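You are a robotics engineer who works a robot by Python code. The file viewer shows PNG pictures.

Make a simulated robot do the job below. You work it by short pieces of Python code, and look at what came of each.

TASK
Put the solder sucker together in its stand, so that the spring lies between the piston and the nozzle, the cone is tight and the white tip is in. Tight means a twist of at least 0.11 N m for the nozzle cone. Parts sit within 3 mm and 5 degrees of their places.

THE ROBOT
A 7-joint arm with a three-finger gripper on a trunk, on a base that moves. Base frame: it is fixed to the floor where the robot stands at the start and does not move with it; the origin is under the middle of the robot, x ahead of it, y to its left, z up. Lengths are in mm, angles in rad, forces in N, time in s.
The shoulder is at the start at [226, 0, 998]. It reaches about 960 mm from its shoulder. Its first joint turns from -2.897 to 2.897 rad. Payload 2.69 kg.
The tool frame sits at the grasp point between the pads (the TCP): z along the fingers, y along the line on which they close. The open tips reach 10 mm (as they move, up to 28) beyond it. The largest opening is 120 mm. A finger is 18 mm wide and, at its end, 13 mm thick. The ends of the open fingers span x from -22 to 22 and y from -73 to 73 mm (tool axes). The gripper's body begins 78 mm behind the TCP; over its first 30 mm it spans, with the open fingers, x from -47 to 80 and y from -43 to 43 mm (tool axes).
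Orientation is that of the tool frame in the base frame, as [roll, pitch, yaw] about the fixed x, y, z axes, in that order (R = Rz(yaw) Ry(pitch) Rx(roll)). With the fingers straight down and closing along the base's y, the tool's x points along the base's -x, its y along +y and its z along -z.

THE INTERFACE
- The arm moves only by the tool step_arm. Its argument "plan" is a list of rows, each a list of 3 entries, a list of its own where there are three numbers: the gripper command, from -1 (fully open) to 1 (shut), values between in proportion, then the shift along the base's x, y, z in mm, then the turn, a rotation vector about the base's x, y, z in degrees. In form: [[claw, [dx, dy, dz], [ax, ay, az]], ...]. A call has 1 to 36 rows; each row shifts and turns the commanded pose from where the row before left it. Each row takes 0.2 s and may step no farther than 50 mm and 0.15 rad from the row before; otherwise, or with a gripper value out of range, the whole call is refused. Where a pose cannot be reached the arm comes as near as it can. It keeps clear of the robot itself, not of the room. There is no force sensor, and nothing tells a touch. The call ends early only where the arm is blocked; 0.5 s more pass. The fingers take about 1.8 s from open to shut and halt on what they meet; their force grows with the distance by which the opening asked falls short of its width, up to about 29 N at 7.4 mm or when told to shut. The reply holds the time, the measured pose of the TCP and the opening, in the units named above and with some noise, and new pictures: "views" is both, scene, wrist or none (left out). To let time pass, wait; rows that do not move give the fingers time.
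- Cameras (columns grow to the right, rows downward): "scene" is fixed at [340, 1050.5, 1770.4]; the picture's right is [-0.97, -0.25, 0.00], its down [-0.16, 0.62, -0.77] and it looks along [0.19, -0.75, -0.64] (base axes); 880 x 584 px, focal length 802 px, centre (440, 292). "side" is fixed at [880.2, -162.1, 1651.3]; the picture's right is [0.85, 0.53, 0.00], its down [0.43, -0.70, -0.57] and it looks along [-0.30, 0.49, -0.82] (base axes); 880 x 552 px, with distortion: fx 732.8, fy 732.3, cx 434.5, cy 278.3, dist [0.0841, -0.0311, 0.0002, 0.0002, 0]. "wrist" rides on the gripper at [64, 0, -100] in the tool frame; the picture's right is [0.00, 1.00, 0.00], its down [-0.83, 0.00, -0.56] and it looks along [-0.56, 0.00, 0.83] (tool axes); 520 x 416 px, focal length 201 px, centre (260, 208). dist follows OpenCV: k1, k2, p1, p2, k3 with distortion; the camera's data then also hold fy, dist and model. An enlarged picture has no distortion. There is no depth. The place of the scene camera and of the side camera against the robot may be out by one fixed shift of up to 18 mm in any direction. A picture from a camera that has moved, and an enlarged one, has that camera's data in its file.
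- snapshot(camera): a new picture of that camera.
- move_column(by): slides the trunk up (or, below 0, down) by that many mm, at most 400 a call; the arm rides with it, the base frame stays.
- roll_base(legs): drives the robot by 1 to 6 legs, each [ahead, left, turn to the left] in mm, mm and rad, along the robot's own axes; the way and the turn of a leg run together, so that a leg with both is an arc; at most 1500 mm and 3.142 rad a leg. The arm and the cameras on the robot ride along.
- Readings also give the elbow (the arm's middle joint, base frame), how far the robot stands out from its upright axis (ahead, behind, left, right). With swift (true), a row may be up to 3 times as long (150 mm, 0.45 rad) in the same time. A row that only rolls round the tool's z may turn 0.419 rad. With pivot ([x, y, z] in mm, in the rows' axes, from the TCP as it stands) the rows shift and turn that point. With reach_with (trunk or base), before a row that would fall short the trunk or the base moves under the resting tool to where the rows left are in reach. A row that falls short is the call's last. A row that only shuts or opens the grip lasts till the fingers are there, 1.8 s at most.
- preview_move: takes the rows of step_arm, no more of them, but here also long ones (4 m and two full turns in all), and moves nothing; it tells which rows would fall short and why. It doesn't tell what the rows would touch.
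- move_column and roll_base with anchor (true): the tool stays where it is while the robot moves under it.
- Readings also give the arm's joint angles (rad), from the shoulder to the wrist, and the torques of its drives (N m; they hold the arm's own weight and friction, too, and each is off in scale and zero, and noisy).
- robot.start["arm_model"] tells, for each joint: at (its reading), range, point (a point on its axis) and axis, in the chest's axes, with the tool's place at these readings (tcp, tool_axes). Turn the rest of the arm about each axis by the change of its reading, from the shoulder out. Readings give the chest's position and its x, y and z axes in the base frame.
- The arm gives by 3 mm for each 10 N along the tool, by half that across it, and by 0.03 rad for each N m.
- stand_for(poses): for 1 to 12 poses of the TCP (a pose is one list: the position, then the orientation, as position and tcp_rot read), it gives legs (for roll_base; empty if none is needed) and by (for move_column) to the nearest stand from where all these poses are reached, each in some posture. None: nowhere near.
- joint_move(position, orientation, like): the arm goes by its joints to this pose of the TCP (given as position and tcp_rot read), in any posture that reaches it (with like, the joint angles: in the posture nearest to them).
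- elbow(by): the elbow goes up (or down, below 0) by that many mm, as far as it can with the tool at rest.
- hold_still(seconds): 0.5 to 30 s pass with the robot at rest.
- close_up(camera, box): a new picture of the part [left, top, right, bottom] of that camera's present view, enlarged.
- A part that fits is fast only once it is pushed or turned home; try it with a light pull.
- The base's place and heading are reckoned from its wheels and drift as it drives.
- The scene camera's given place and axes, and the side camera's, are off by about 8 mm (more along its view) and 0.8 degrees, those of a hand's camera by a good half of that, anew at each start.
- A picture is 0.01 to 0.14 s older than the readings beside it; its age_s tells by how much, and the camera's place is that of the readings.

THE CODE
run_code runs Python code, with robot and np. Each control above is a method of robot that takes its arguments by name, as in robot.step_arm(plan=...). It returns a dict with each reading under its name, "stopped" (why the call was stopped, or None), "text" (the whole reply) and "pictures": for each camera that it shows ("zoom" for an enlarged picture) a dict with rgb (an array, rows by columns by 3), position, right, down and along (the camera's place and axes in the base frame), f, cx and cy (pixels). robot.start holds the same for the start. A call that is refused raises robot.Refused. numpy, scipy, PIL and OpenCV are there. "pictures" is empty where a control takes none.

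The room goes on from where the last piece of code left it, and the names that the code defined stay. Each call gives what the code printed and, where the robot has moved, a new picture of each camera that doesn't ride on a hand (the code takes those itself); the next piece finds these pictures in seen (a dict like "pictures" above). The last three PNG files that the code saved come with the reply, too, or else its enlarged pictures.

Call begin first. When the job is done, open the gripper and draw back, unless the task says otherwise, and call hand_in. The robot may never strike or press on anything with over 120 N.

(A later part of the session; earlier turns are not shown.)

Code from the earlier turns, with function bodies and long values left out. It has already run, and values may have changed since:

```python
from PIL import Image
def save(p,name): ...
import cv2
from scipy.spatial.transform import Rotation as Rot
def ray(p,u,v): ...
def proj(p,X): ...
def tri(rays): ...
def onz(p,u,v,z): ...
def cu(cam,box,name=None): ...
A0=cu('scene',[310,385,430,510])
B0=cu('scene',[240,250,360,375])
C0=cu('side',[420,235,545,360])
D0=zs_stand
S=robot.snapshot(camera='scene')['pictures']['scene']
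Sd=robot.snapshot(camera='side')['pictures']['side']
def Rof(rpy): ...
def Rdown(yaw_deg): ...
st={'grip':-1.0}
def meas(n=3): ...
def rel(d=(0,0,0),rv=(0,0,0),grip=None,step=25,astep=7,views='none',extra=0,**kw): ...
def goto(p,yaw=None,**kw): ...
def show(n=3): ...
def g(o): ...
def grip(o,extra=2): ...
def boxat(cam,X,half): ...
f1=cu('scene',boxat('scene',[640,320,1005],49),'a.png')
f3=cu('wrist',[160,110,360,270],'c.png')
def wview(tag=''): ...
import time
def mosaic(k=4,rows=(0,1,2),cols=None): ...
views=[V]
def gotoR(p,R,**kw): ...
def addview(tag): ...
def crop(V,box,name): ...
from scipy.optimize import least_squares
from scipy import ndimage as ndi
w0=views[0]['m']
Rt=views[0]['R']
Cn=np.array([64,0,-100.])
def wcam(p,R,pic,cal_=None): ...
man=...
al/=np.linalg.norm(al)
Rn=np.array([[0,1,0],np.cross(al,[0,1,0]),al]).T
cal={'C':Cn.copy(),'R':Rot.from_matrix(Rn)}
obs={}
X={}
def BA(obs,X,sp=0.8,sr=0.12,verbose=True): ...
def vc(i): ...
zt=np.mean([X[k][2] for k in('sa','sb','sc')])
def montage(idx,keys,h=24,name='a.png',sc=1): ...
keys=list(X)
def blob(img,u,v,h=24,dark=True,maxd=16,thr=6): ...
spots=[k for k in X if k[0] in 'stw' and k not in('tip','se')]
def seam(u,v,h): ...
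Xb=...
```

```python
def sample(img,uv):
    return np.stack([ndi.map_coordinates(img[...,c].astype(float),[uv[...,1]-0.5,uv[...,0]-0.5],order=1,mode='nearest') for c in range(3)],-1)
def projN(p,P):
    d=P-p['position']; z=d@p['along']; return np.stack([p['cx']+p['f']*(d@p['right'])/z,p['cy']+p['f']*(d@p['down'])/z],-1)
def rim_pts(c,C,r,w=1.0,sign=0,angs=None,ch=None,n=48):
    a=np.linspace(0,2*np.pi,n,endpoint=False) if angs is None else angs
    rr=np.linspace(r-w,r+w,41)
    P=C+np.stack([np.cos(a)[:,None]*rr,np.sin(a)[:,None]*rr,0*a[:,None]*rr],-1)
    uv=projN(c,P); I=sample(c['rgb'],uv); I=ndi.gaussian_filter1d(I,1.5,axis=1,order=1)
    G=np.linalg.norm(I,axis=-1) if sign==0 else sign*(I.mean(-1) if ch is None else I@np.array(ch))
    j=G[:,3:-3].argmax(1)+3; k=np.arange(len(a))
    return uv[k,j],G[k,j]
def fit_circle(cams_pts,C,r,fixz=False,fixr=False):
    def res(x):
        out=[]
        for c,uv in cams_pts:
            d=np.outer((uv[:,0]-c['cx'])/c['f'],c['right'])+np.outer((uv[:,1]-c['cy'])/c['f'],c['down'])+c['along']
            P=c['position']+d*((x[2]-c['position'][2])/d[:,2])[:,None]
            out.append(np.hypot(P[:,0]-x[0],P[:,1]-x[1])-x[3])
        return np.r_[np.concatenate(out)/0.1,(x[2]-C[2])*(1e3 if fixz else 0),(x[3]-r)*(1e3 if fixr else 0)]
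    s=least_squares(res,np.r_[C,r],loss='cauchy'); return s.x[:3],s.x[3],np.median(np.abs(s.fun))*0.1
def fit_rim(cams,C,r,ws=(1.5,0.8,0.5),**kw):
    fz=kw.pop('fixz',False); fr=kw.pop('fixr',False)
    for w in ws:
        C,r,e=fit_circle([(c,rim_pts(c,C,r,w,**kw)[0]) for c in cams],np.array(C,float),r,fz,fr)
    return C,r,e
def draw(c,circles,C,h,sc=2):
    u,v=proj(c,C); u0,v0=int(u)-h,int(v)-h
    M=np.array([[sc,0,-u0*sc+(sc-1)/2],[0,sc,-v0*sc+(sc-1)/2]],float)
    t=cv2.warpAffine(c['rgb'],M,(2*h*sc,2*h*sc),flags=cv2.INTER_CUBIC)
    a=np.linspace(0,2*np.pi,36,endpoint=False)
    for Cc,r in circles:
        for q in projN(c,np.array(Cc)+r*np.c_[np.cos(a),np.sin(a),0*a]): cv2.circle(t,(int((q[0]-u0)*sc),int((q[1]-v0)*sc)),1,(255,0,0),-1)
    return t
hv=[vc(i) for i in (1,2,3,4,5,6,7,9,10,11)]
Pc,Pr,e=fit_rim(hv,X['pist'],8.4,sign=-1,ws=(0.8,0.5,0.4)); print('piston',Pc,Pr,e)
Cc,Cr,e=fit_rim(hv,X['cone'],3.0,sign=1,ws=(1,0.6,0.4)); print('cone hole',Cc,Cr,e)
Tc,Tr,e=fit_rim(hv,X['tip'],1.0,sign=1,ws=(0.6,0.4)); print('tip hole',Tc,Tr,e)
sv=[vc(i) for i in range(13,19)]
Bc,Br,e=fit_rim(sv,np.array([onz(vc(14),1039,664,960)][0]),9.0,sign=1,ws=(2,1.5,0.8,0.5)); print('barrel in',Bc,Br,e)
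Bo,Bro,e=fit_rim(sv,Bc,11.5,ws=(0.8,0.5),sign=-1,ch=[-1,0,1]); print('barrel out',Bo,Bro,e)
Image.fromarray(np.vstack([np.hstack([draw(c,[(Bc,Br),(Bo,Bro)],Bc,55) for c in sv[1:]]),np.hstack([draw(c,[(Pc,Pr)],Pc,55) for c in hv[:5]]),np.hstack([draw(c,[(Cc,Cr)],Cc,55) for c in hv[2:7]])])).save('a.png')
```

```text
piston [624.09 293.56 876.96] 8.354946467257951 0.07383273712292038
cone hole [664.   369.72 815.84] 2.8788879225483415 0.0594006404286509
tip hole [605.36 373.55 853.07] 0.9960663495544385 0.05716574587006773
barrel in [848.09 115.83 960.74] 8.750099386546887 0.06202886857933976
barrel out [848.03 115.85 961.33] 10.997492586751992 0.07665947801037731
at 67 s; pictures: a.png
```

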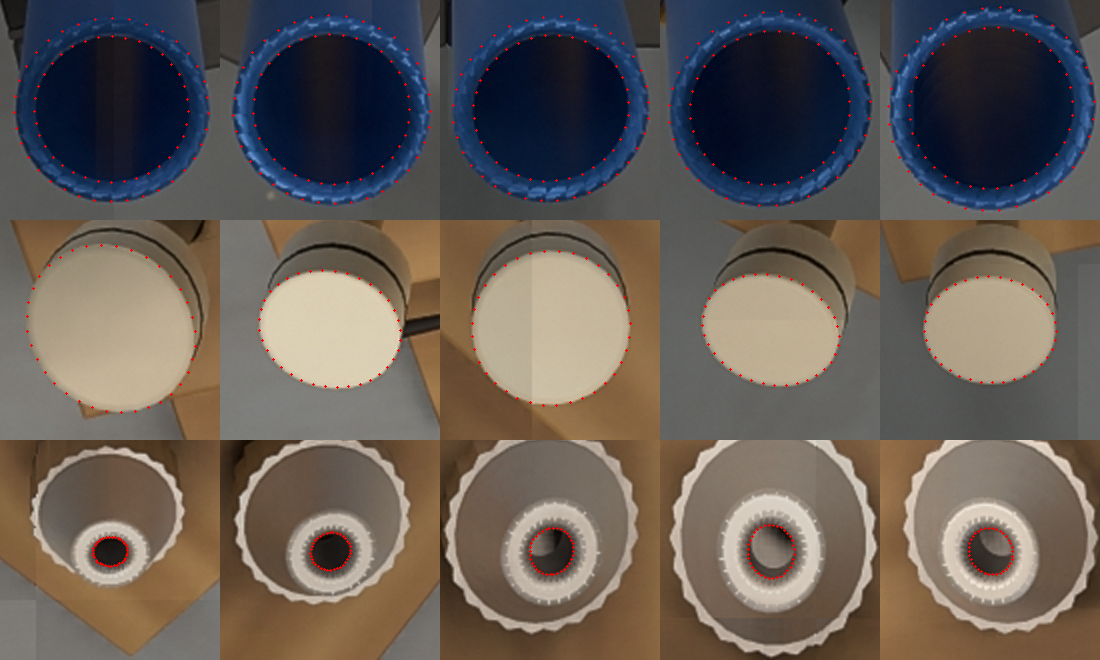

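```python
def rel(d=(0,0,0),rv=(0,0,0),grip=None,step=25,astep=7,views='none',extra=0,**kw):
    d=np.array(d,float);rv=np.array(rv,float)
    if grip is not None: st['grip']=float(grip)
    n=int(max(1,np.ceil(np.linalg.norm(d)/step),np.ceil(np.linalg.norm(rv)/astep)))
    rows=[[st['grip'],list(map(float,d/n)),list(map(float,rv/n))] for i in range(n)]+[[st['grip'],[0,0,0],[0,0,0]]]*extra
    for i in range(0,len(rows),36):
        r=robot.step_arm(plan=rows[i:i+36],views=views,**kw)
        odd=[l for l in r['text'].split('\n') if l.split(':')[0] not in ('clock','position','tcp_rot','opening','joint angles','joint torques','elbow','trunk travel left (down, up)','robot x, y, heading','stands out','chest position','chest axes',"joints allow a turn about the tool's z of")]
        if odd: print('NOTE',odd)
        if r['stopped']: print('STOPPED',r['stopped']); break
    st['last']=r
    st['cp']=st['cp']+d; st['cR']=Rot.from_rotvec(rv,degrees=True)*st['cR']
    return r
goto([760,200,1050],-90,astep=8); goto([520,450,1080],0,astep=8); show(1)
X['pist']=Pc;X['cone']=Cc;X['tip']=Tc;X['barrel']=(Bc+Bo)/2
fc={'scene':{k:v for k,v in S.items() if k!='rgb'},'side':{k:v for k,v in Sd.items() if k!='rgb'}}
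fcal={'scene':np.zeros(6),'side':np.zeros(6)}
def fcam(cam,pic,x=None):
    x=fcal[cam] if x is None else x; R=Rot.from_rotvec(x[3:],degrees=True); d=dict(pic)
    d['position']=np.array(pic['position'])+x[:3]
    for k in('right','down','along'): d[k]=R.apply(pic[k])
    return d
fobs={'scene':[(A0,'pist',(520.5,88.5)),(A0,'tip',(503.5,340.5)),(A0,'cone',(333.5,368.5)),(B0,'barrel',(375.5,60.5)),(f1,'s1',(485.5,443.5))],
      'side':[(C0,'pist',(309.5,210.5)),(C0,'tip',(393.5,46.5)),(C0,'cone',(544.5,207.5)),(D0,'barrel',(527.5,144.5))]}
def fitf(cam):
    def res(x): return np.r_[np.concatenate([proj(fcam(cam,p,x),X[k])-uv for p,k,uv in fobs[cam]])/0.5,x[:3]/15,x[3:]/0.8]
    s=least_squares(res,fcal[cam],loss='soft_l1',f_scale=2); fcal[cam]=s.x
    print(cam,s.x,[(k,np.round(s.fun[2*j:2*j+2]*0.5,1)) for j,(p,k,uv) in enumerate(fobs[cam])])
for cam in fobs: fitf(cam)
def fz(cam,P,name=None,half=None):
    c=fcam(cam,fc[cam]); u,v=proj(c,P); W=880;H=584 if cam=='scene' else 552
    half=half or H/12; hw=half*W/H; u=np.clip(u,hw,W-hw); v=np.clip(v,half,H-half)
    return cu(cam,[u-hw,v-half,u+hw,v+half],name)
for cam in fobs:
    for k in spots:
        u,v=proj(fcam(cam,fc[cam]),X[k])
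        if not(10<u<870 and 10<v<545): continue
        p=fz(cam,X[k]); u,v=proj(fcam(cam,p),X[k])
        b=blob(p['rgb'],u,v,h=22,dark=k[0]!='w',maxd=12)
        if b is not None: fobs[cam].append((p,k,b))
    fitf(cam)
```

```text
pos [ 517.4  453.6 1075.9] cmd [ 520.  450. 1080.] yaw,tx,ty [-0.09 -0.32 -0.34] open 119.90 
  J [-0.01  1.95 -1.1   1.78 -1.07  1.92 -1.17] T [-0.31 14.48  8.25 -4.12  0.1   0.1   0.11] chest [189.9, 99.3, 1026.8]
scene [ 11.92   3.97 -10.11   0.16   0.32   0.2 ] [('pist', array([-0. , -3.5])), ('tip', array([0.2, 0.4])), ('cone', array([-0.3,  0.7])), ('barrel', array([0.4, 0.4])), ('s1', array([-0.2, -0.3]))]
side [  2.78   5.77 -13.34  -0.29  -0.21   0.76] [('pist', array([0.2, 0.4])), ('tip', array([-0.2, -0.9])), ('cone', array([0. , 0.4])), ('barrel', array([-0. , -0.1]))]
scene [ 10.08   4.51 -14.18   0.04   0.18   0.2 ] [('pist', array([-0.2, -4.1])), ('tip', array([ 0.1, -0. ])), ('cone', array([-0.5,  0.9])), ('barrel', array([-0.6,  0.5])), ('s1', array([0.2, 0.6])), ('sb', array([0.1, 0.2])), ('sc', array([ 0.2, -0.3])), ('sd', array([ 0.1, -0.2])), ('s1', array([-0. ,  0.2])), ('ta', array([ 0. , -0.2])), ('td', array([ 0.1, -0.4])), ('tf', array([-0.1, -0.1])), ('wa', array([0.2, 0.1])), ('sf', array([ 0.1, -0. ]))]
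side [  3.13   5.17 -14.54  -0.21  -0.18   0.77] [('pist', array([-0.1,  0.7])), ('tip', array([-0.5, -0.4])), ('cone', array([-0.2,  1.1])), ('barrel', array([ 0. , -0.1])), ('sb', array([ 0.1, -0.2])), ('sc', array([0.1, 0.3])), ('sd', array([ 0.1, -0.2])), ('s1', array([ 0.1, -0.3])), ('tc', array([ 0.1, -0.1])), ('wa', array([ 0. , -0.1])), ('wc', array([-0.1,  0.4])), ('sf', array([-0. , -0.4]))]
at 74 s; pictures: scene, side, 413_zoom.png, 414_zoom.png, 415_zoom.png
```

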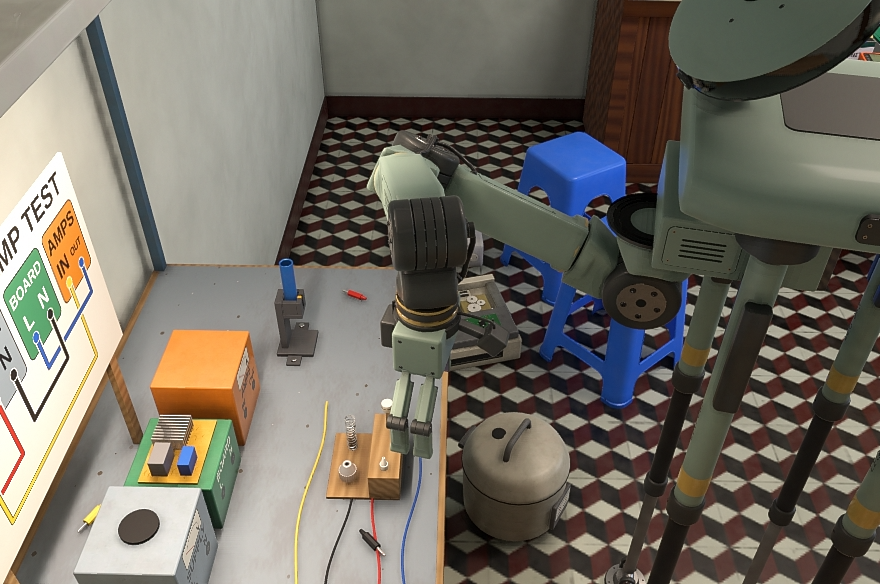

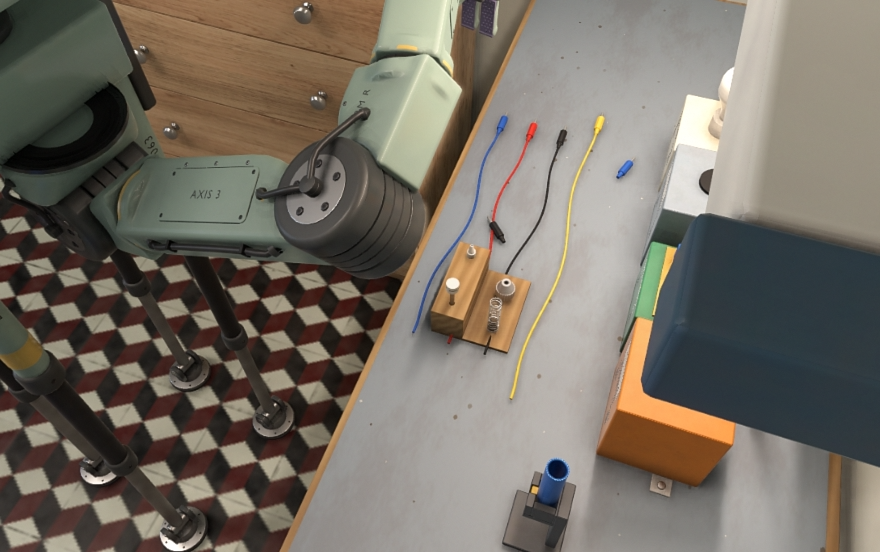

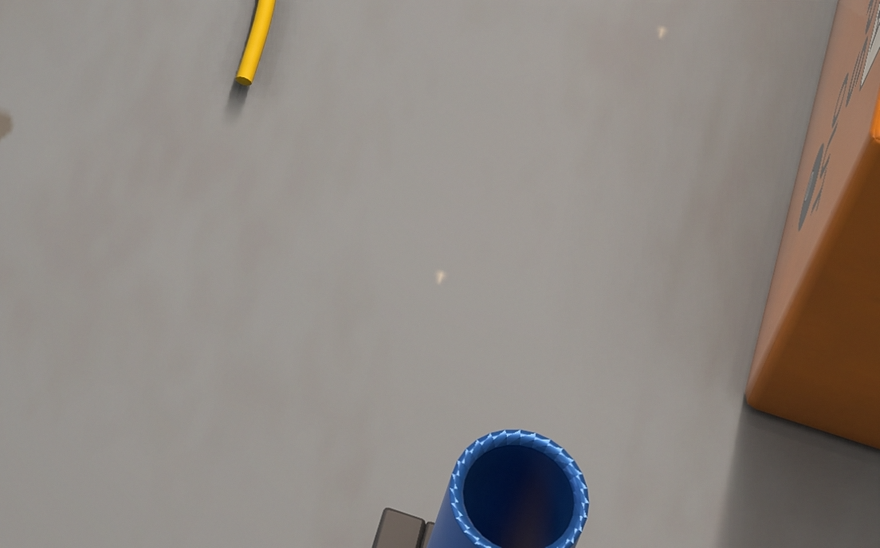

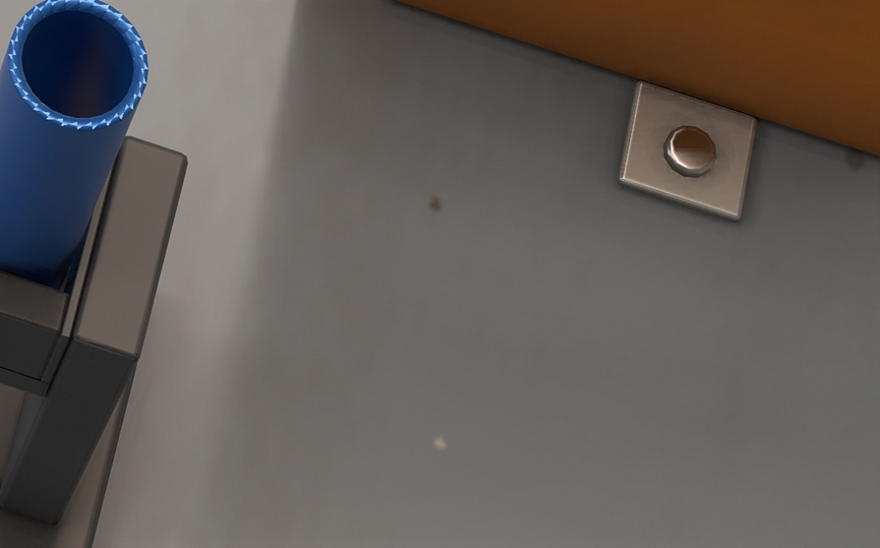

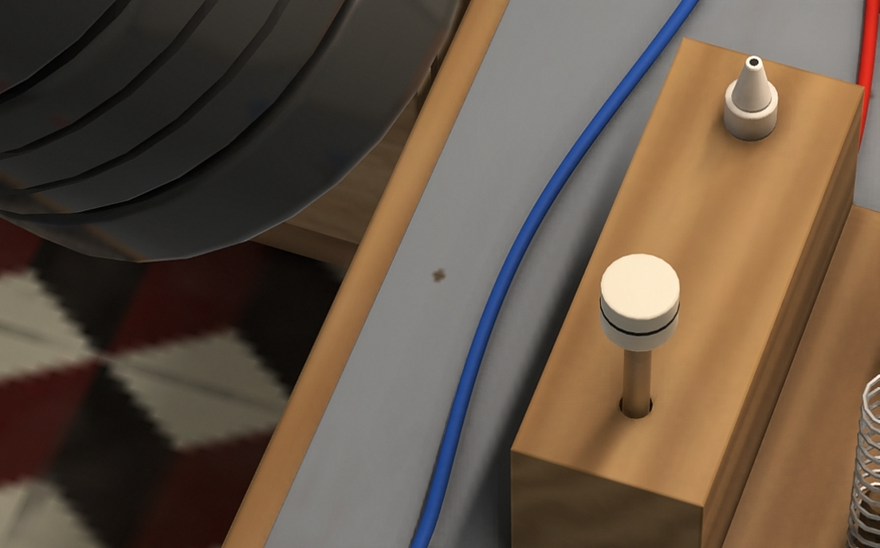

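```python
fobs['scene']=[o for o in fobs['scene'] if o[1]!='pist']; 
import io,contextlib
with contextlib.redirect_stdout(io.StringIO()): fitf('scene')
cA,cC,cB,cD=fcam('scene',A0),fcam('side',C0),fcam('scene',B0),fcam('side',D0)
for n,a,c in [('piston hole',(525,182),(306,299)),('spring top',(345,157),(498,295)),('spring bot',(358,289),(485,410)),
 ('blk c1',(463,134),(355,374)),('blk c2',(597,137),(214,332)),('blk c3',(575,436),(342,29)),('blk c4',(430,434),(474,65)),('plate c',(236,523),(653,205)),('plate c2',(282,224),(549,513))]:
    print(n,*tri([ray(cA,a[0]+.5,a[1]+.5),ray(cC,c[0]+.5,c[1]+.5)]))
for n,a,c in [('post c',(321,248),(617,222)),('post c2',(338,183),(577,390)),('base c',(525,375),(253,500)),('sock floor',(452,320),(0,0))][:3]:
    print(n,*tri([ray(cB,*a),ray(cD,*c)]))
def toolcam(pic): return wcam(np.zeros(3),Rot.identity(),pic)
def onplane(c,u,v,ax,val):
    o,d=ray(c,u,v); return o+d*(val-o[ax])/d[ax]
tc=toolcam(f3)
for n,uv,x in [('thumb',(240,155),9),('f1',(324,108),22),('f2',(316,200),-4),('f1 in',(319,180),4),('thumb far',(241,218),-9)]: print(n,onplane(tc,*uv,0,x))
sc=fcam('scene',fz('scene',[640,335,830])); sd=fcam('side',fz('side',[640,335,830]))
def P3(c,z): return np.array([c[0],c[1],z])
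Sc=np.array([677.2,314.2,850])
circ=[(Pc,8.4),(P3(Pc,865),8.4),(P3(Pc,830.5),3),(Cc,5.7),(P3(Cc,800),14),(P3(Cc,784.5),14),(P3(Tc,830.5),6),(P3(Tc,839),6),(Tc,1.9)]
Image.fromarray(np.vstack([np.hstack([draw(c,circ,P,h,sc=3) for P,h in ((Pc-[0,0,10],70),(Cc-[0,0,15],70),(Tc-[0,0,12],70))]) for c in (sc,sd)])).save('a.png')
```

```text
piston hole [624.22 293.56 830.5 ] [0.03, 0.03]
spring top [676.93 313.99 849.9 ] [0.1, 0.1]
spring bot [677.29 314.04 784.97] [0.07, 0.07]
blk c1 [650.04 279.03 830.47] [0.03, 0.03]
blk c2 [607.27 269.11 830.34] [0.01, 0.01]
blk c3 [580.06 385.9  830.39] [0.37, 0.37]
blk c4 [622.54 396.1  830.35] [0.17, 0.17]
plate c [684.06 410.25 783.6 ] [0.34, 0.34]
plate c2 [711.39 293.57 784.14] [0.06, 0.06]
post c [867.76 139.32 890.82] [0.0, 0.0]
post c2 [876.5  103.68 890.62] [0.12, 0.12]
base c [824.48  78.2  785.91] [0.13, 0.13]
thumb [  9.   -10.68  26.9 ]
f1 [22.   10.36 25.87]
f2 [-4.   10.15 26.4 ]
f1 in [ 4.   10.05 22.49]
thumb far [ -9.   -10.62  24.98]
at 74 s; pictures: a.png
```

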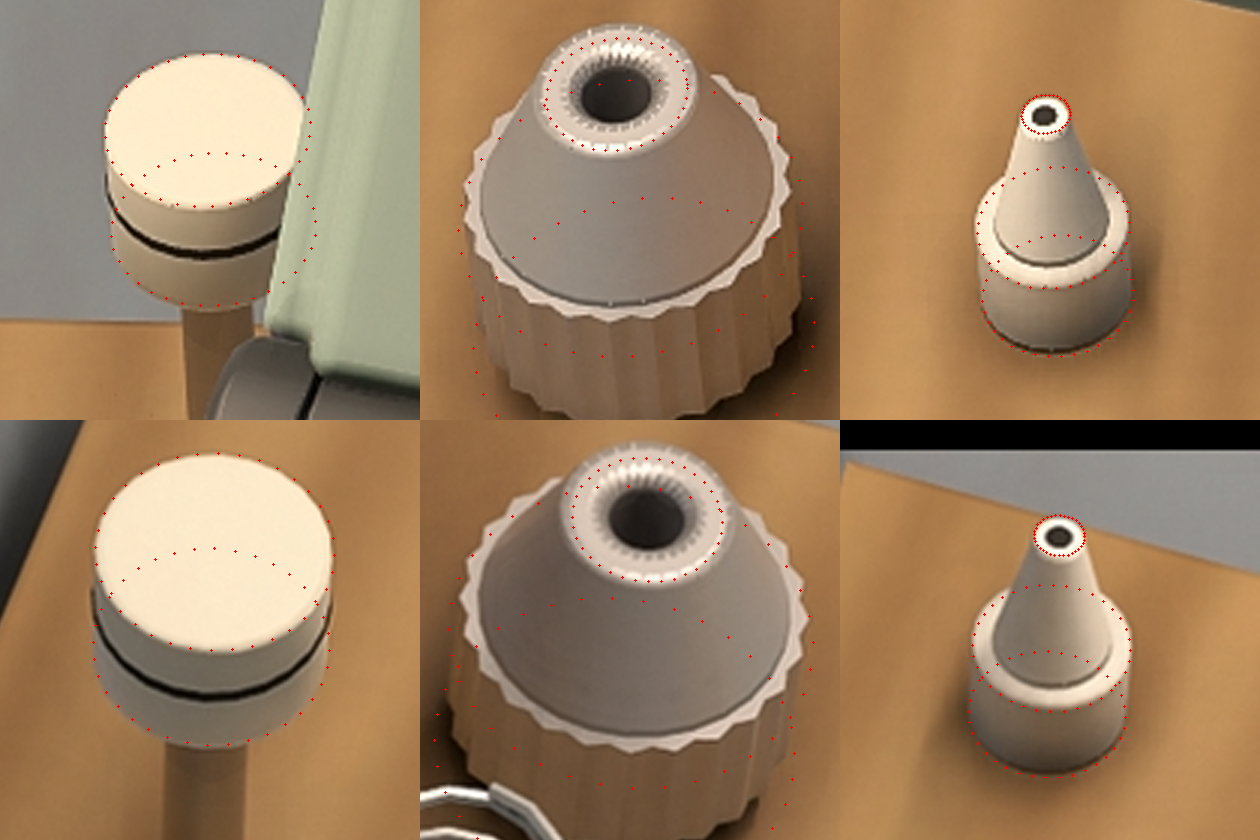

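```python
W0={k:v for k,v in views[0]['w'].items() if k!='rgb'}
def wz(uv,half=34.67):
    hw=half*1.25; u=np.clip(uv[0],hw,520-hw); v=np.clip(uv[1],half,416-half)
    return cu('wrist',[u-hw,v-half,u+hw,v+half])
def locate(verbose=True,settle=True):
    p,R=meas(1)
    ob=[]; pe,Re=p,R
    c=wcam(p,R,W0)
    for k in spots:
        if (X[k]-c['position'])@c['along']<50: continue
        uv=proj(c,X[k])
        if not(8<uv[0]<512 and 8<uv[1]<310): continue
        z=wz(uv); u,v=proj(wcam(p,R,z),X[k])
        for h in (34,24,16):
            b=blob(z['rgb'],u,v,h=h,dark=k[0]!='w',maxd=22)
            if b is not None: ob.append((z,k,b)); break
    def res(x): 
        RR=Rot.from_rotvec(x[3:],degrees=True)*R
        return np.r_[np.concatenate([proj(wcam(p+x[:3],RR,z),X[k])-b for z,k,b in ob])/0.3,x[:3]/1.5,x[3:]/0.1]
    s=least_squares(res,np.zeros(6),loss='soft_l1',f_scale=2)
    pe=p+s.x[:3]; Re=Rot.from_rotvec(s.x[3:],degrees=True)*R
    cov=np.linalg.inv(s.jac.T@s.jac); e=(Re*Rdown(0).inv()).as_euler('zxy',degrees=True)
    st['pe'],st['Re']=pe,Re
    if verbose: print('loc',pe,'sd',np.sqrt(np.diag(cov))[:3],'yaw,tx,ty',e,'| cmd',st['cp'],'meas',p,'n',len(ob),'maxres %.2f'%(np.abs(s.fun[:-6]).max()*0.3),'open %.1f'%st['open'])
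    return pe,Re
goto([624,293.6,1000],-65,grip=g(32),astep=8); goto([624,293.6,922])
t=time.time(); locate(); print(time.time()-t)
for d in ([0.5,0,0],[0.5,0,0],[-0.5,0,0],[-0.5,0,0],[0,0.5,0],[0,-0.5,0],[0,0,-2],[0,0,0]):
    rel(d); locate()
fz('scene',[624,293.6,885],'a.png')
cu('wrist',[200,120,330,224],'b.png')
```

```text
loc [621.73 294.94 920.78] sd [0.23 0.14 0.1 ] yaw,tx,ty [-64.79   0.03  -0.03] | cmd [624.  293.6 922. ] meas [621.4 295.4 921.5] n 4 maxres 0.07 open 32.2
6.541605472564697
loc [622.71 295.22 920.82] sd [0.23 0.14 0.09] yaw,tx,ty [-64.79   0.03  -0.04] | cmd [624.5 293.6 922. ] meas [621.4 296.1 920.7] n 4 maxres 0.10 open 32.2
loc [624.2  295.72 920.91] sd [0.26 0.15 0.1 ] yaw,tx,ty [-64.77  -0.05   0.15] | cmd [625.  293.6 922. ] meas [624.  297.  921.4] n 5 maxres 11.87 open 32.2
loc [623.95 295.62 920.87] sd [0.27 0.14 0.1 ] yaw,tx,ty [-64.77  -0.02   0.06] | cmd [624.5 293.6 922. ] meas [624.  296.9 921.5] n 5 maxres 11.42 open 32.2
loc [622.72 295.2  920.86] sd [0.23 0.14 0.09] yaw,tx,ty [-64.79   0.03  -0.02] | cmd [624.  293.6 922. ] meas [622.  295.  922.9] n 4 maxres 0.10 open 32.2
loc [623.08 295.82 920.92] sd [0.23 0.14 0.09] yaw,tx,ty [-64.79   0.03  -0.02] | cmd [624.  294.1 922. ] meas [622.7 296.9 922. ] n 4 maxres 0.07 open 32.2
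loc [623.09 295.84 920.92] sd [0.23 0.14 0.09] yaw,tx,ty [-64.79   0.03  -0.02] | cmd [624.  293.6 922. ] meas [622.7 296.9 922. ] n 4 maxres 0.10 open 32.2
loc [623.09 295.83 918.9 ] sd [0.23 0.14 0.09] yaw,tx,ty [-64.79   0.04  -0.02] | cmd [624.  293.6 920. ] meas [622.9 296.3 919. ] n 4 maxres 0.11 open 32.2
loc [623.1  295.85 918.91] sd [0.23 0.14 0.09] yaw,tx,ty [-64.79   0.03  -0.02] | cmd [624.  293.6 920. ] meas [622.9 296.3 919. ] n 4 maxres 0.10 open 32.2
at 86 s; pictures: scene, side, a.png, b.png
```

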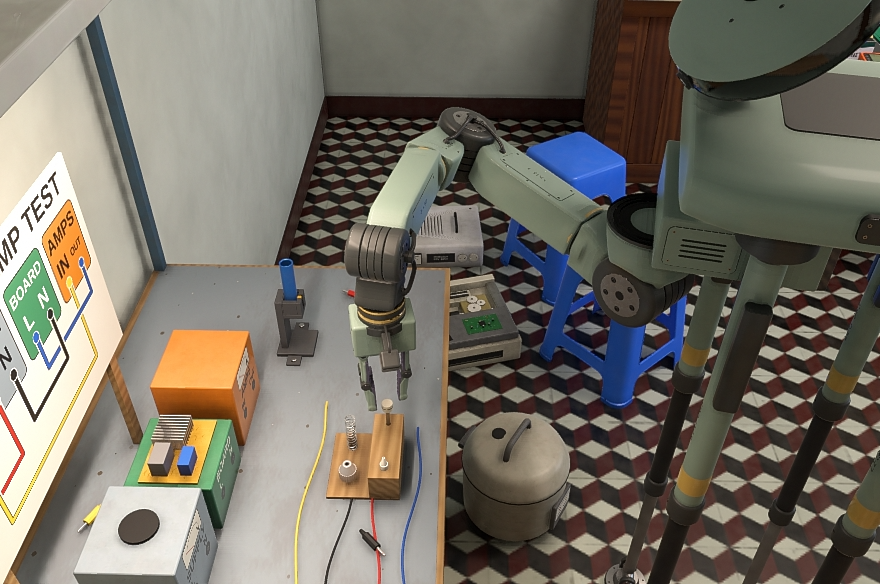

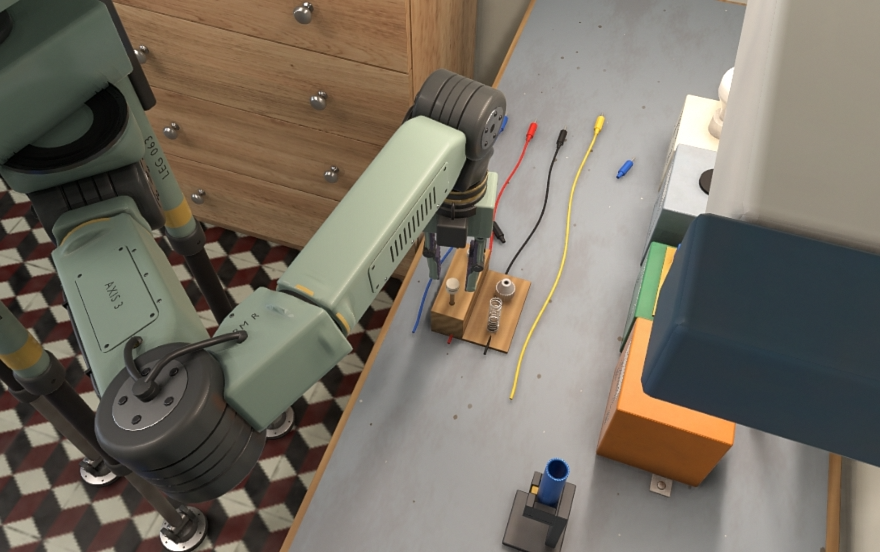

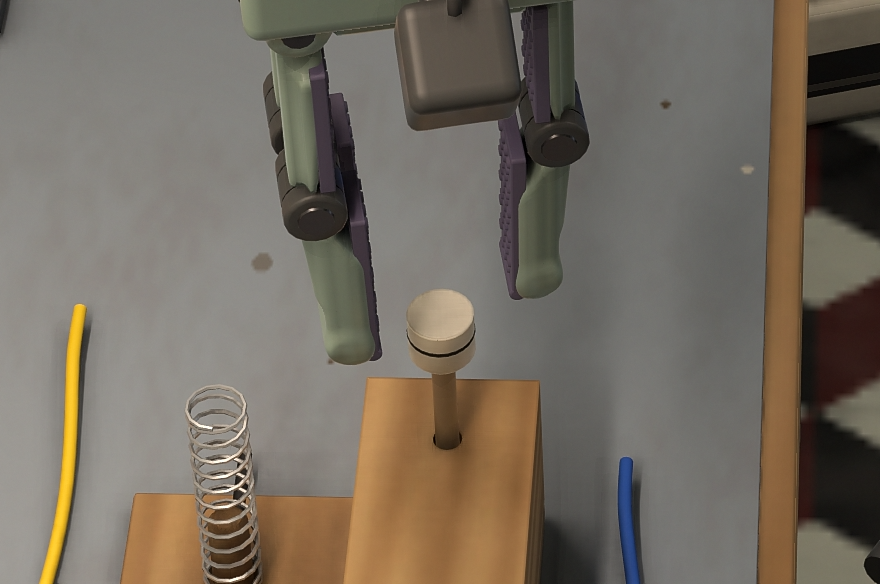

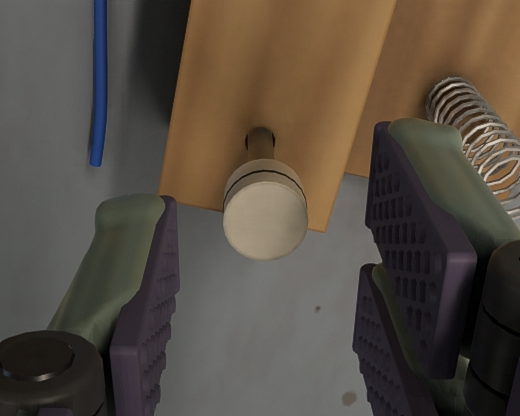

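```python
def see(C,r,half=34.67,sign=-1,ws=(1.5,0.8,0.4),**kw):
    c0=wcam(st['pe'],st['Re'],W0); z=wz(proj(c0,C),half); c=wcam(st['pe'],st['Re'],z)
    Cf,rf,e=fit_rim([c],np.array(C,float),r,ws=ws,sign=sign,fixz=True,**kw)
    return Cf,rf,e,c
def intool(P): return st['Re'].inv().apply(np.array(P)-st['pe'])
data=[]
for k in range(7):
    if k: rel(rv=[0,0,-30],astep=15)
    locate(); Cf,rf,e,c=see(Pc,8.4); print('   piston',Cf,'r %.2f e %.2f'%(rf,e),'tool',intool(Cf),st['J'])
    data.append((intool(Cf),st['pe'].copy(),st['Re'],st['J']))
    if k==0:
        tc=toolcam(cu('wrist',[200,120,330,224]))
        for n,uv,x in [('thumb tip',(176,200),9),('thumb base',(141,347),9),('f1 tip',(375,126),22),('f1 base',(444,255),22),('f2 tip',(360,268),-4)]: print(n,onplane(tc,*uv,0,x))
Aa=[];bb=[]
for q,pe,Re,J in data:
    M=Re.as_matrix()[:2,:2]; Aa.append(np.c_[np.eye(2),M]); bb.append(Re.apply(q)[:2])
sol=np.linalg.lstsq(np.vstack(Aa),np.concatenate(bb),rcond=None); print(sol[0],np.vstack(Aa)@sol[0]-np.concatenate(bb))
fz('scene',[624,293.6,885],'a.png')
```

```text
loc [623.09 295.83 918.91] sd [0.23 0.14 0.09] yaw,tx,ty [-64.78   0.03  -0.03] | cmd [624.  293.6 920. ] meas [622.9 296.3 919. ] n 4 maxres 0.08 open 32.2
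   piston [623.7  293.61 876.96] r 8.20 e 0.10 tool [-2.28 -0.43 41.95] [ 0.58  1.79 -1.32  2.14 -1.25  1.66 -0.41]
thumb tip [  9.   -16.32  26.19]
thumb base [  9.   -17.82 -18.84]
f1 tip [22.   16.28 26.03]
f1 base [ 22.    17.79 -19.07]
f2 tip [-4.   16.23 26.33]
loc [622.21 295.36 918.65] sd [0.12 0.13 0.11] yaw,tx,ty [-94.94  -0.1    0.05] | cmd [624.  293.6 920. ] meas [622.3 296.4 918.1] n 9 maxres 0.18 open 32.2
   piston [624.07 293.56 876.96] r 8.38 e 0.03 tool [-1.56  2.03 41.69] [ 0.6   1.86 -1.36  2.15 -1.21  1.59  0.1 ]
loc [622.43 295.5  919.28] sd [0.15 0.15 0.09] yaw,tx,ty [-124.91   -0.05    0.17] | cmd [624.  293.6 920. ] meas [620.7 296.2 919.9] n 5 maxres 0.07 open 32.2
   piston [624.16 293.58 876.96] r 8.37 e 0.03 tool [-0.49  2.61 42.32] [ 0.6   1.87 -1.36  2.14 -1.2   1.58  0.61]
loc [622.43 295.46 919.51] sd [0.17 0.17 0.07] yaw,tx,ty [-154.86   -0.03    0.13] | cmd [624.  293.6 920. ] meas [620.7 296.2 920.1] n 5 maxres 0.13 open 32.2
   piston [624.23 293.53 876.96] r 8.38 e 0.03 tool [ 0.91  2.54 42.55] [ 0.61  1.89 -1.37  2.14 -1.2   1.56  1.13]
loc [623.3  295.52 919.89] sd [0.24 0.17 0.11] yaw,tx,ty [174.96   0.02   0.26] | cmd [624.  293.6 920. ] meas [623.5 295.8 919.6] n 4 maxres 0.23 open 32.2
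   piston [624.53 293.54 876.96] r 8.30 e 0.04 tool [ 1.6   1.86 42.92] [ 0.61  1.9  -1.37  2.14 -1.19  1.55  1.65]
loc [623.   295.68 919.89] sd [0.18 0.21 0.13] yaw,tx,ty [145.12   0.24   0.06] | cmd [624.  293.6 920. ] meas [622.4 295.4 919.7] n 4 maxres 0.14 open 32.2
   piston [624.2  293.34 876.96] r 8.36 e 0.03 tool [ 2.45  1.35 42.92] [ 0.61  1.91 -1.38  2.14 -1.18  1.54  2.17]
loc [623.11 295.71 919.63] sd [0.23 0.24 0.25] yaw,tx,ty [114.93   0.26  -0.03] | cmd [624.  293.6 920. ] meas [623.2 296.4 919.8] n 3 maxres 0.15 open 32.2
   piston [624.16 293.46 876.96] r 8.35 e 0.04 tool [ 2.64  0.1  42.67] [ 0.62  1.93 -1.39  2.14 -1.17  1.52  2.69]
[ 1.21 -2.06  0.24  0.13] [ 0.62  0.44 -0.5  -0.02 -0.29 -0.01 -0.32 -0.13  0.2  -0.22  0.14  0.03  0.15 -0.08]
at 94 s; pictures: scene, side, a.png
```

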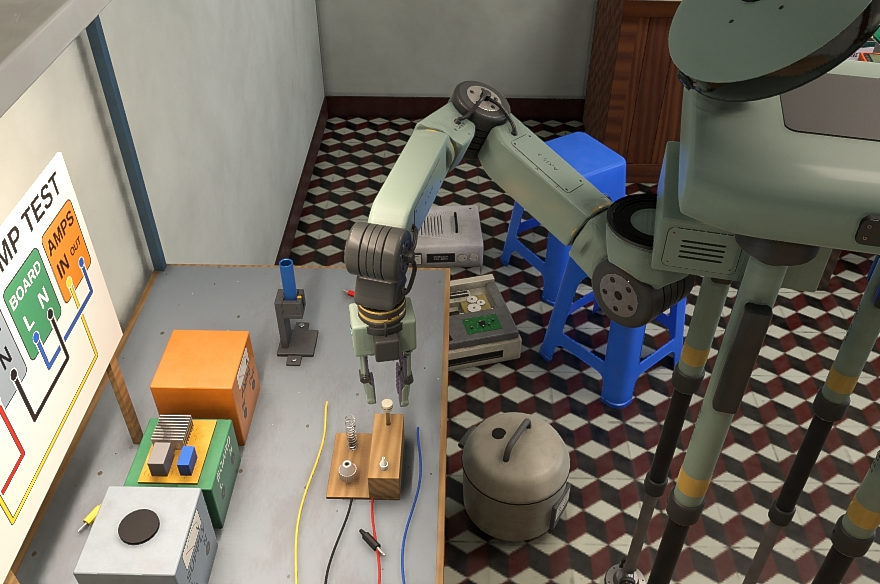

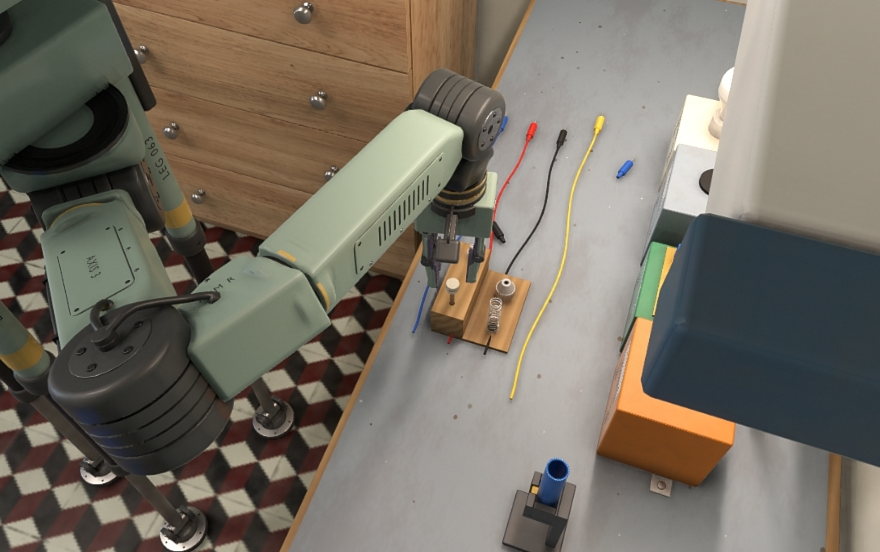

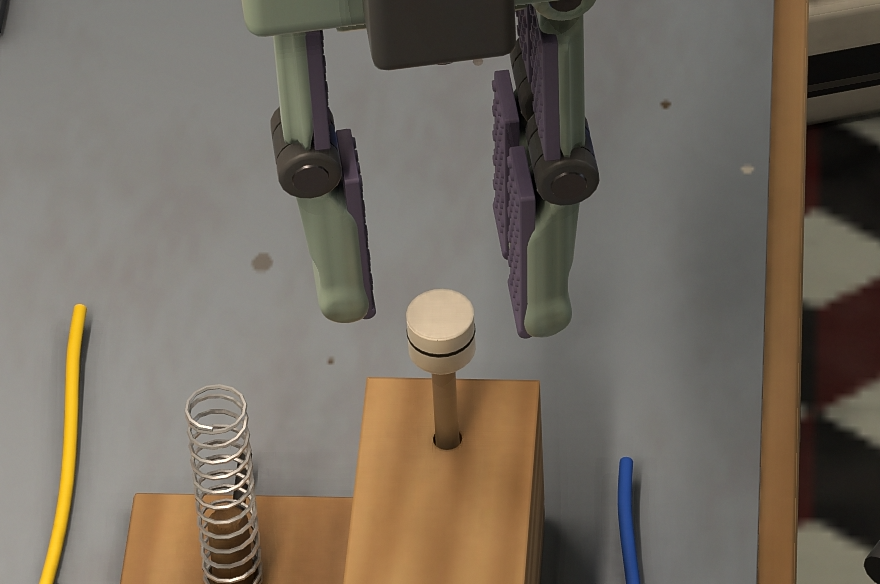

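```python
def servo(C,r,ztcp,off=(0,0),tol=0.25,it=8,gain=0.8,**kw):
    for i in range(it):
        locate(False); Cf,rf,e,c=see(C,r,**kw); q=intool(Cf)
        d=st['Re'].apply([q[0]-off[0],q[1]-off[1],0]); d[2]=ztcp-st['pe'][2]
        print('  tool',q,'r %.2f e %.2f'%(rf,e),'err',d,'tcp',st['pe'])
        if np.hypot(d[0],d[1])<tol and abs(d[2])<0.4: return True
        rel([d[0]*gain,d[1]*gain,d[2]])
    return False
servo(Pc,8.4,910,tol=0.4)
grip(24)
servo(Pc,8.4,899,tol=0.3)
fz('scene',[624,293.6,875],'a.png')
cu('wrist',[215,150,325,238],'b.png')
```

```text
tool [ 2.64  0.12 42.7 ] r 8.34 e 0.04 err [ 1.   -2.45 -9.67] tcp [623.11 295.74 919.67]
  tool [-0.56  0.57 34.64] r 8.43 e 0.05 err [-0.76  0.26 -1.59] tcp [624.98 292.41 911.59]
  tool [ 0.76 -0.23 33.32] r 8.41 e 0.04 err [ 0.53 -0.59 -0.28] tcp [624.01 292.79 910.28]
  tool [ 0.02 -0.46 31.75] r 8.35 e 0.03 err [0.43 0.18 1.3 ] tcp [623.67 293.19 908.7 ]
  tool [-0.03 -0.44 32.8 ] r 8.35 e 0.03 err [0.39 0.21 0.24] tcp [623.75 293.11 909.76]
  tool [-0.   -0.46 32.77] r 8.35 e 0.03 err [0.42 0.2  0.28] tcp [623.7  293.14 909.72]
  tool [-0.79  0.6  35.1 ] r 8.44 e 0.03 err [-0.87  0.46 -2.05] tcp [624.36 292.75 912.05]
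  tool [-0.06  0.45 31.  ] r 8.35 e 0.04 err [-0.43 -0.14  2.04] tcp [624.57 293.46 907.96]
  tool [ 1.02 -0.42 33.03] r 8.36 e 0.04 err [  0.81  -0.75 -10.99] tcp [623.39 294.01 909.99]
  tool [-0.03 -0.36 20.94] r 8.31 e 0.03 err [0.31 0.17 1.11] tcp [623.8  293.33 897.89]
  tool [-0.01 -0.32 21.92] r 8.31 e 0.03 err [0.29 0.14 0.13] tcp [623.92 293.28 898.87]
  tool [ 0.   -0.33 21.87] r 8.31 e 0.03 err [0.31 0.14 0.18] tcp [623.91 293.24 898.82]
  tool [-0.9  -0.54 22.96] r 8.30 e 0.03 err [ 0.11  1.04 -0.91] tcp [623.97 292.43 899.91]
  tool [ 0.13 -0.37 21.92] r 8.31 e 0.03 err [0.39 0.04 0.12] tcp [623.82 293.38 898.88]
  tool [ 0.9   0.81 21.96] r 8.32 e 0.04 err [-0.35 -1.16  0.08] tcp [624.47 294.65 898.92]
  tool [-0.06  0.61 21.93] r 8.32 e 0.03 err [-0.58 -0.2   0.11] tcp [624.77 293.65 898.89]
at 111 s; pictures: scene, side, a.png, b.png
```

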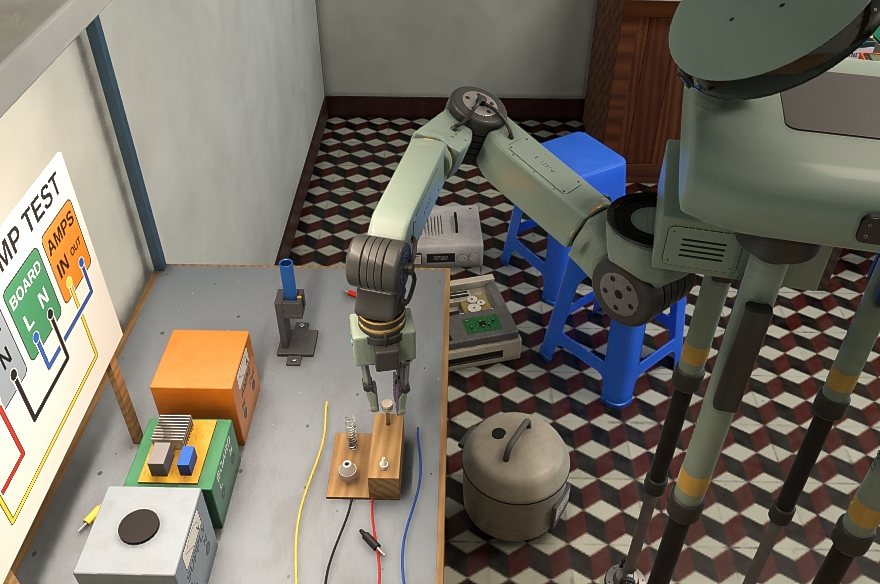

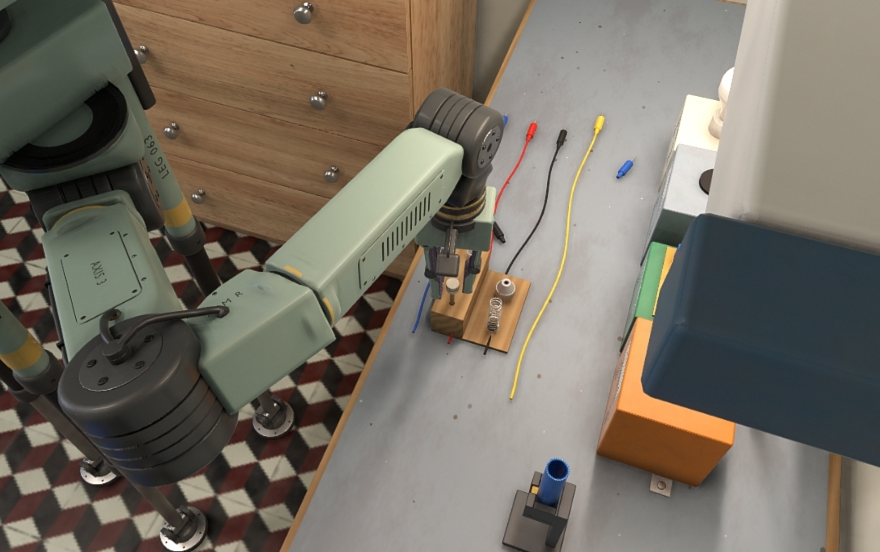

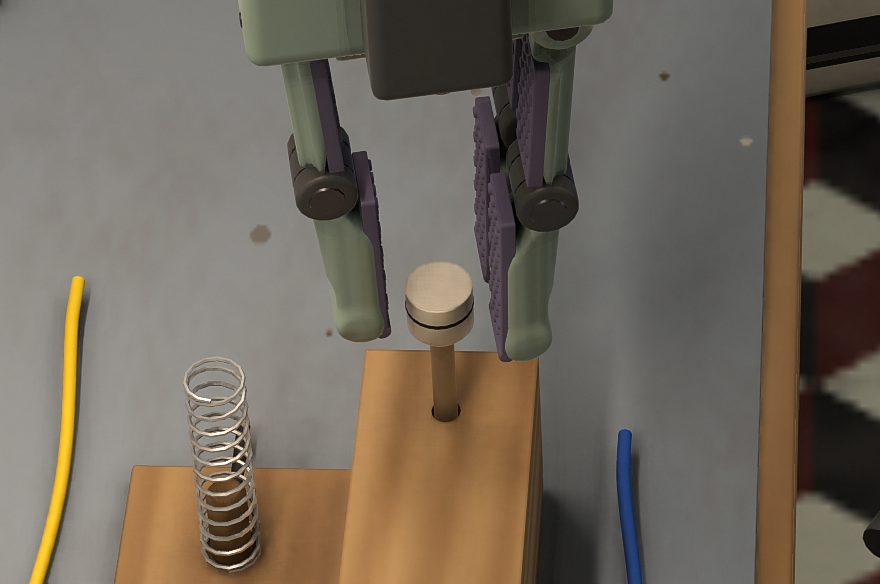

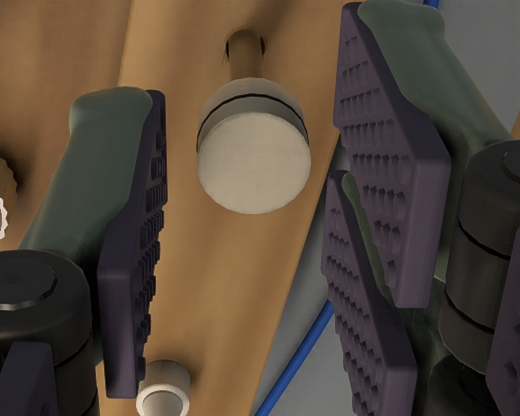

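```python
servo(Pc,8.4,899,off=(0,0.4),tol=0.5)
grip(12,extra=5); locate()
Cf,rf,e,c=see(Pc,8.4); print(Cf,rf,e,intool(Cf))
fz('scene',[624,293.6,875],'a.png')
cu('wrist',[215,150,325,238],'b.png')
```

```text
tool [-0.06  0.62 21.94] r 8.32 e 0.03 err [-0.23 -0.03  0.11] tcp [624.8  293.65 898.89]
loc [624.8  293.62 898.81] sd [0.21 0.16 0.19] yaw,tx,ty [114.95   0.22  -0.04] | cmd [625.59 291.65 900.08] meas [624.6 294.6 899.5] n 3 maxres 0.15 open 15.5
[624.43 293.56 876.96] 8.346406902703752 0.04997934191028808 [-0.03  0.41 21.85]
at 113 s; pictures: scene, side, a.png, b.png
```

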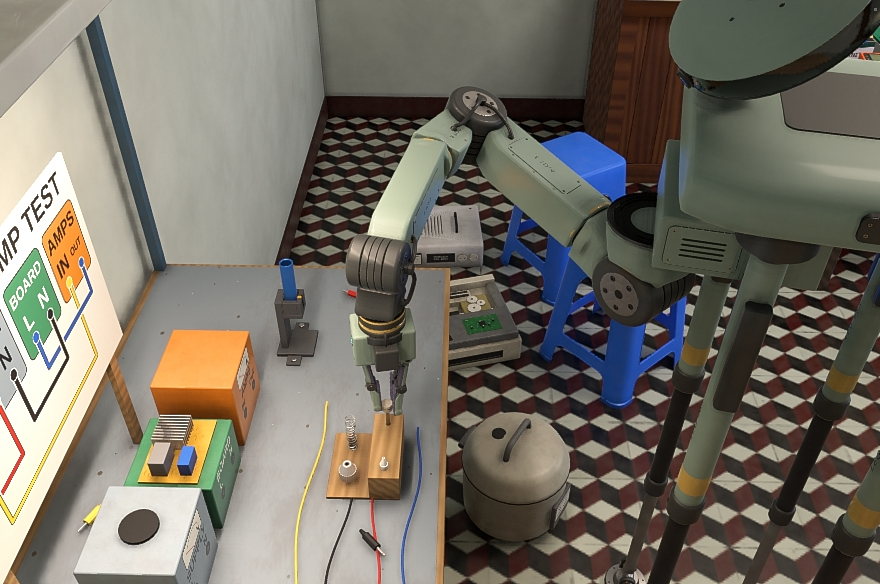

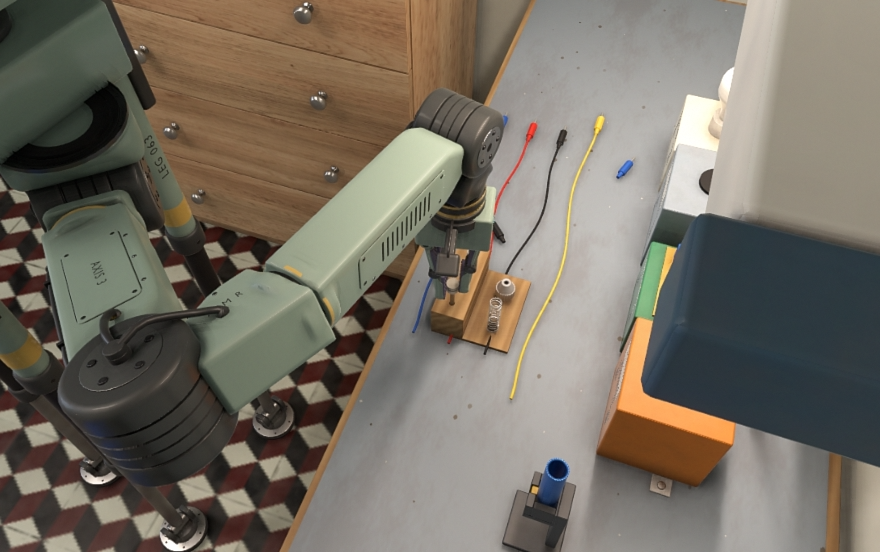

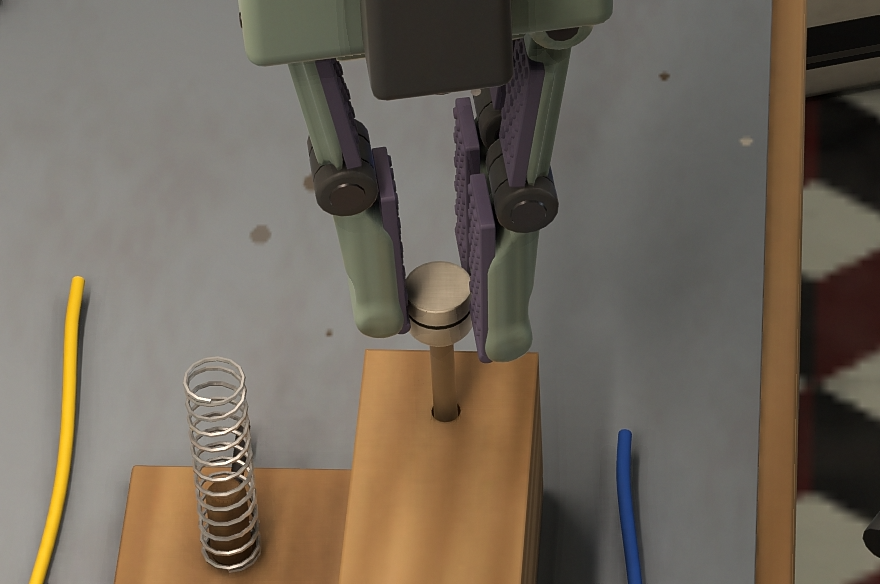

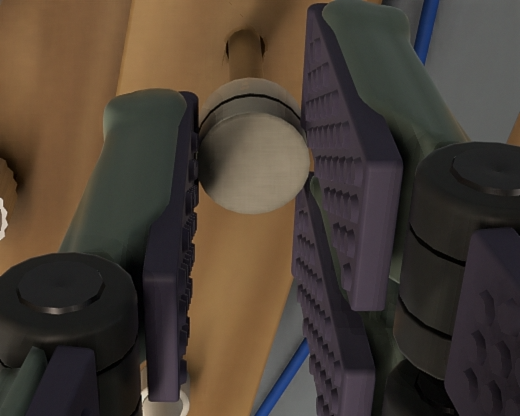

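```python
rel([0,0,20],step=3); locate(); fz('scene',[624,293.6,875],'a.png')
rel([0,0,45],step=3); locate(); pa=fz('scene',[624,293.6,885],'b.png')
pb=fz('side',[624,293.6,885],'c.png')
```

```text
loc [623.56 293.38 919.71] sd [0.25 0.2  0.21] yaw,tx,ty [114.95   0.22  -0.04] | cmd [625.59 291.65 920.08] meas [622.9 294.6 920.6] n 3 maxres 0.16 open 15.5
loc [624.31 292.4  963.69] sd [0.28 0.25 0.21] yaw,tx,ty [114.96   0.2   -0.06] | cmd [625.59 291.65 965.08] meas [624.9 292.4 964.3] n 4 maxres 0.15 open 15.5
at 119 s; pictures: scene, side, a.png, b.png, c.png
```

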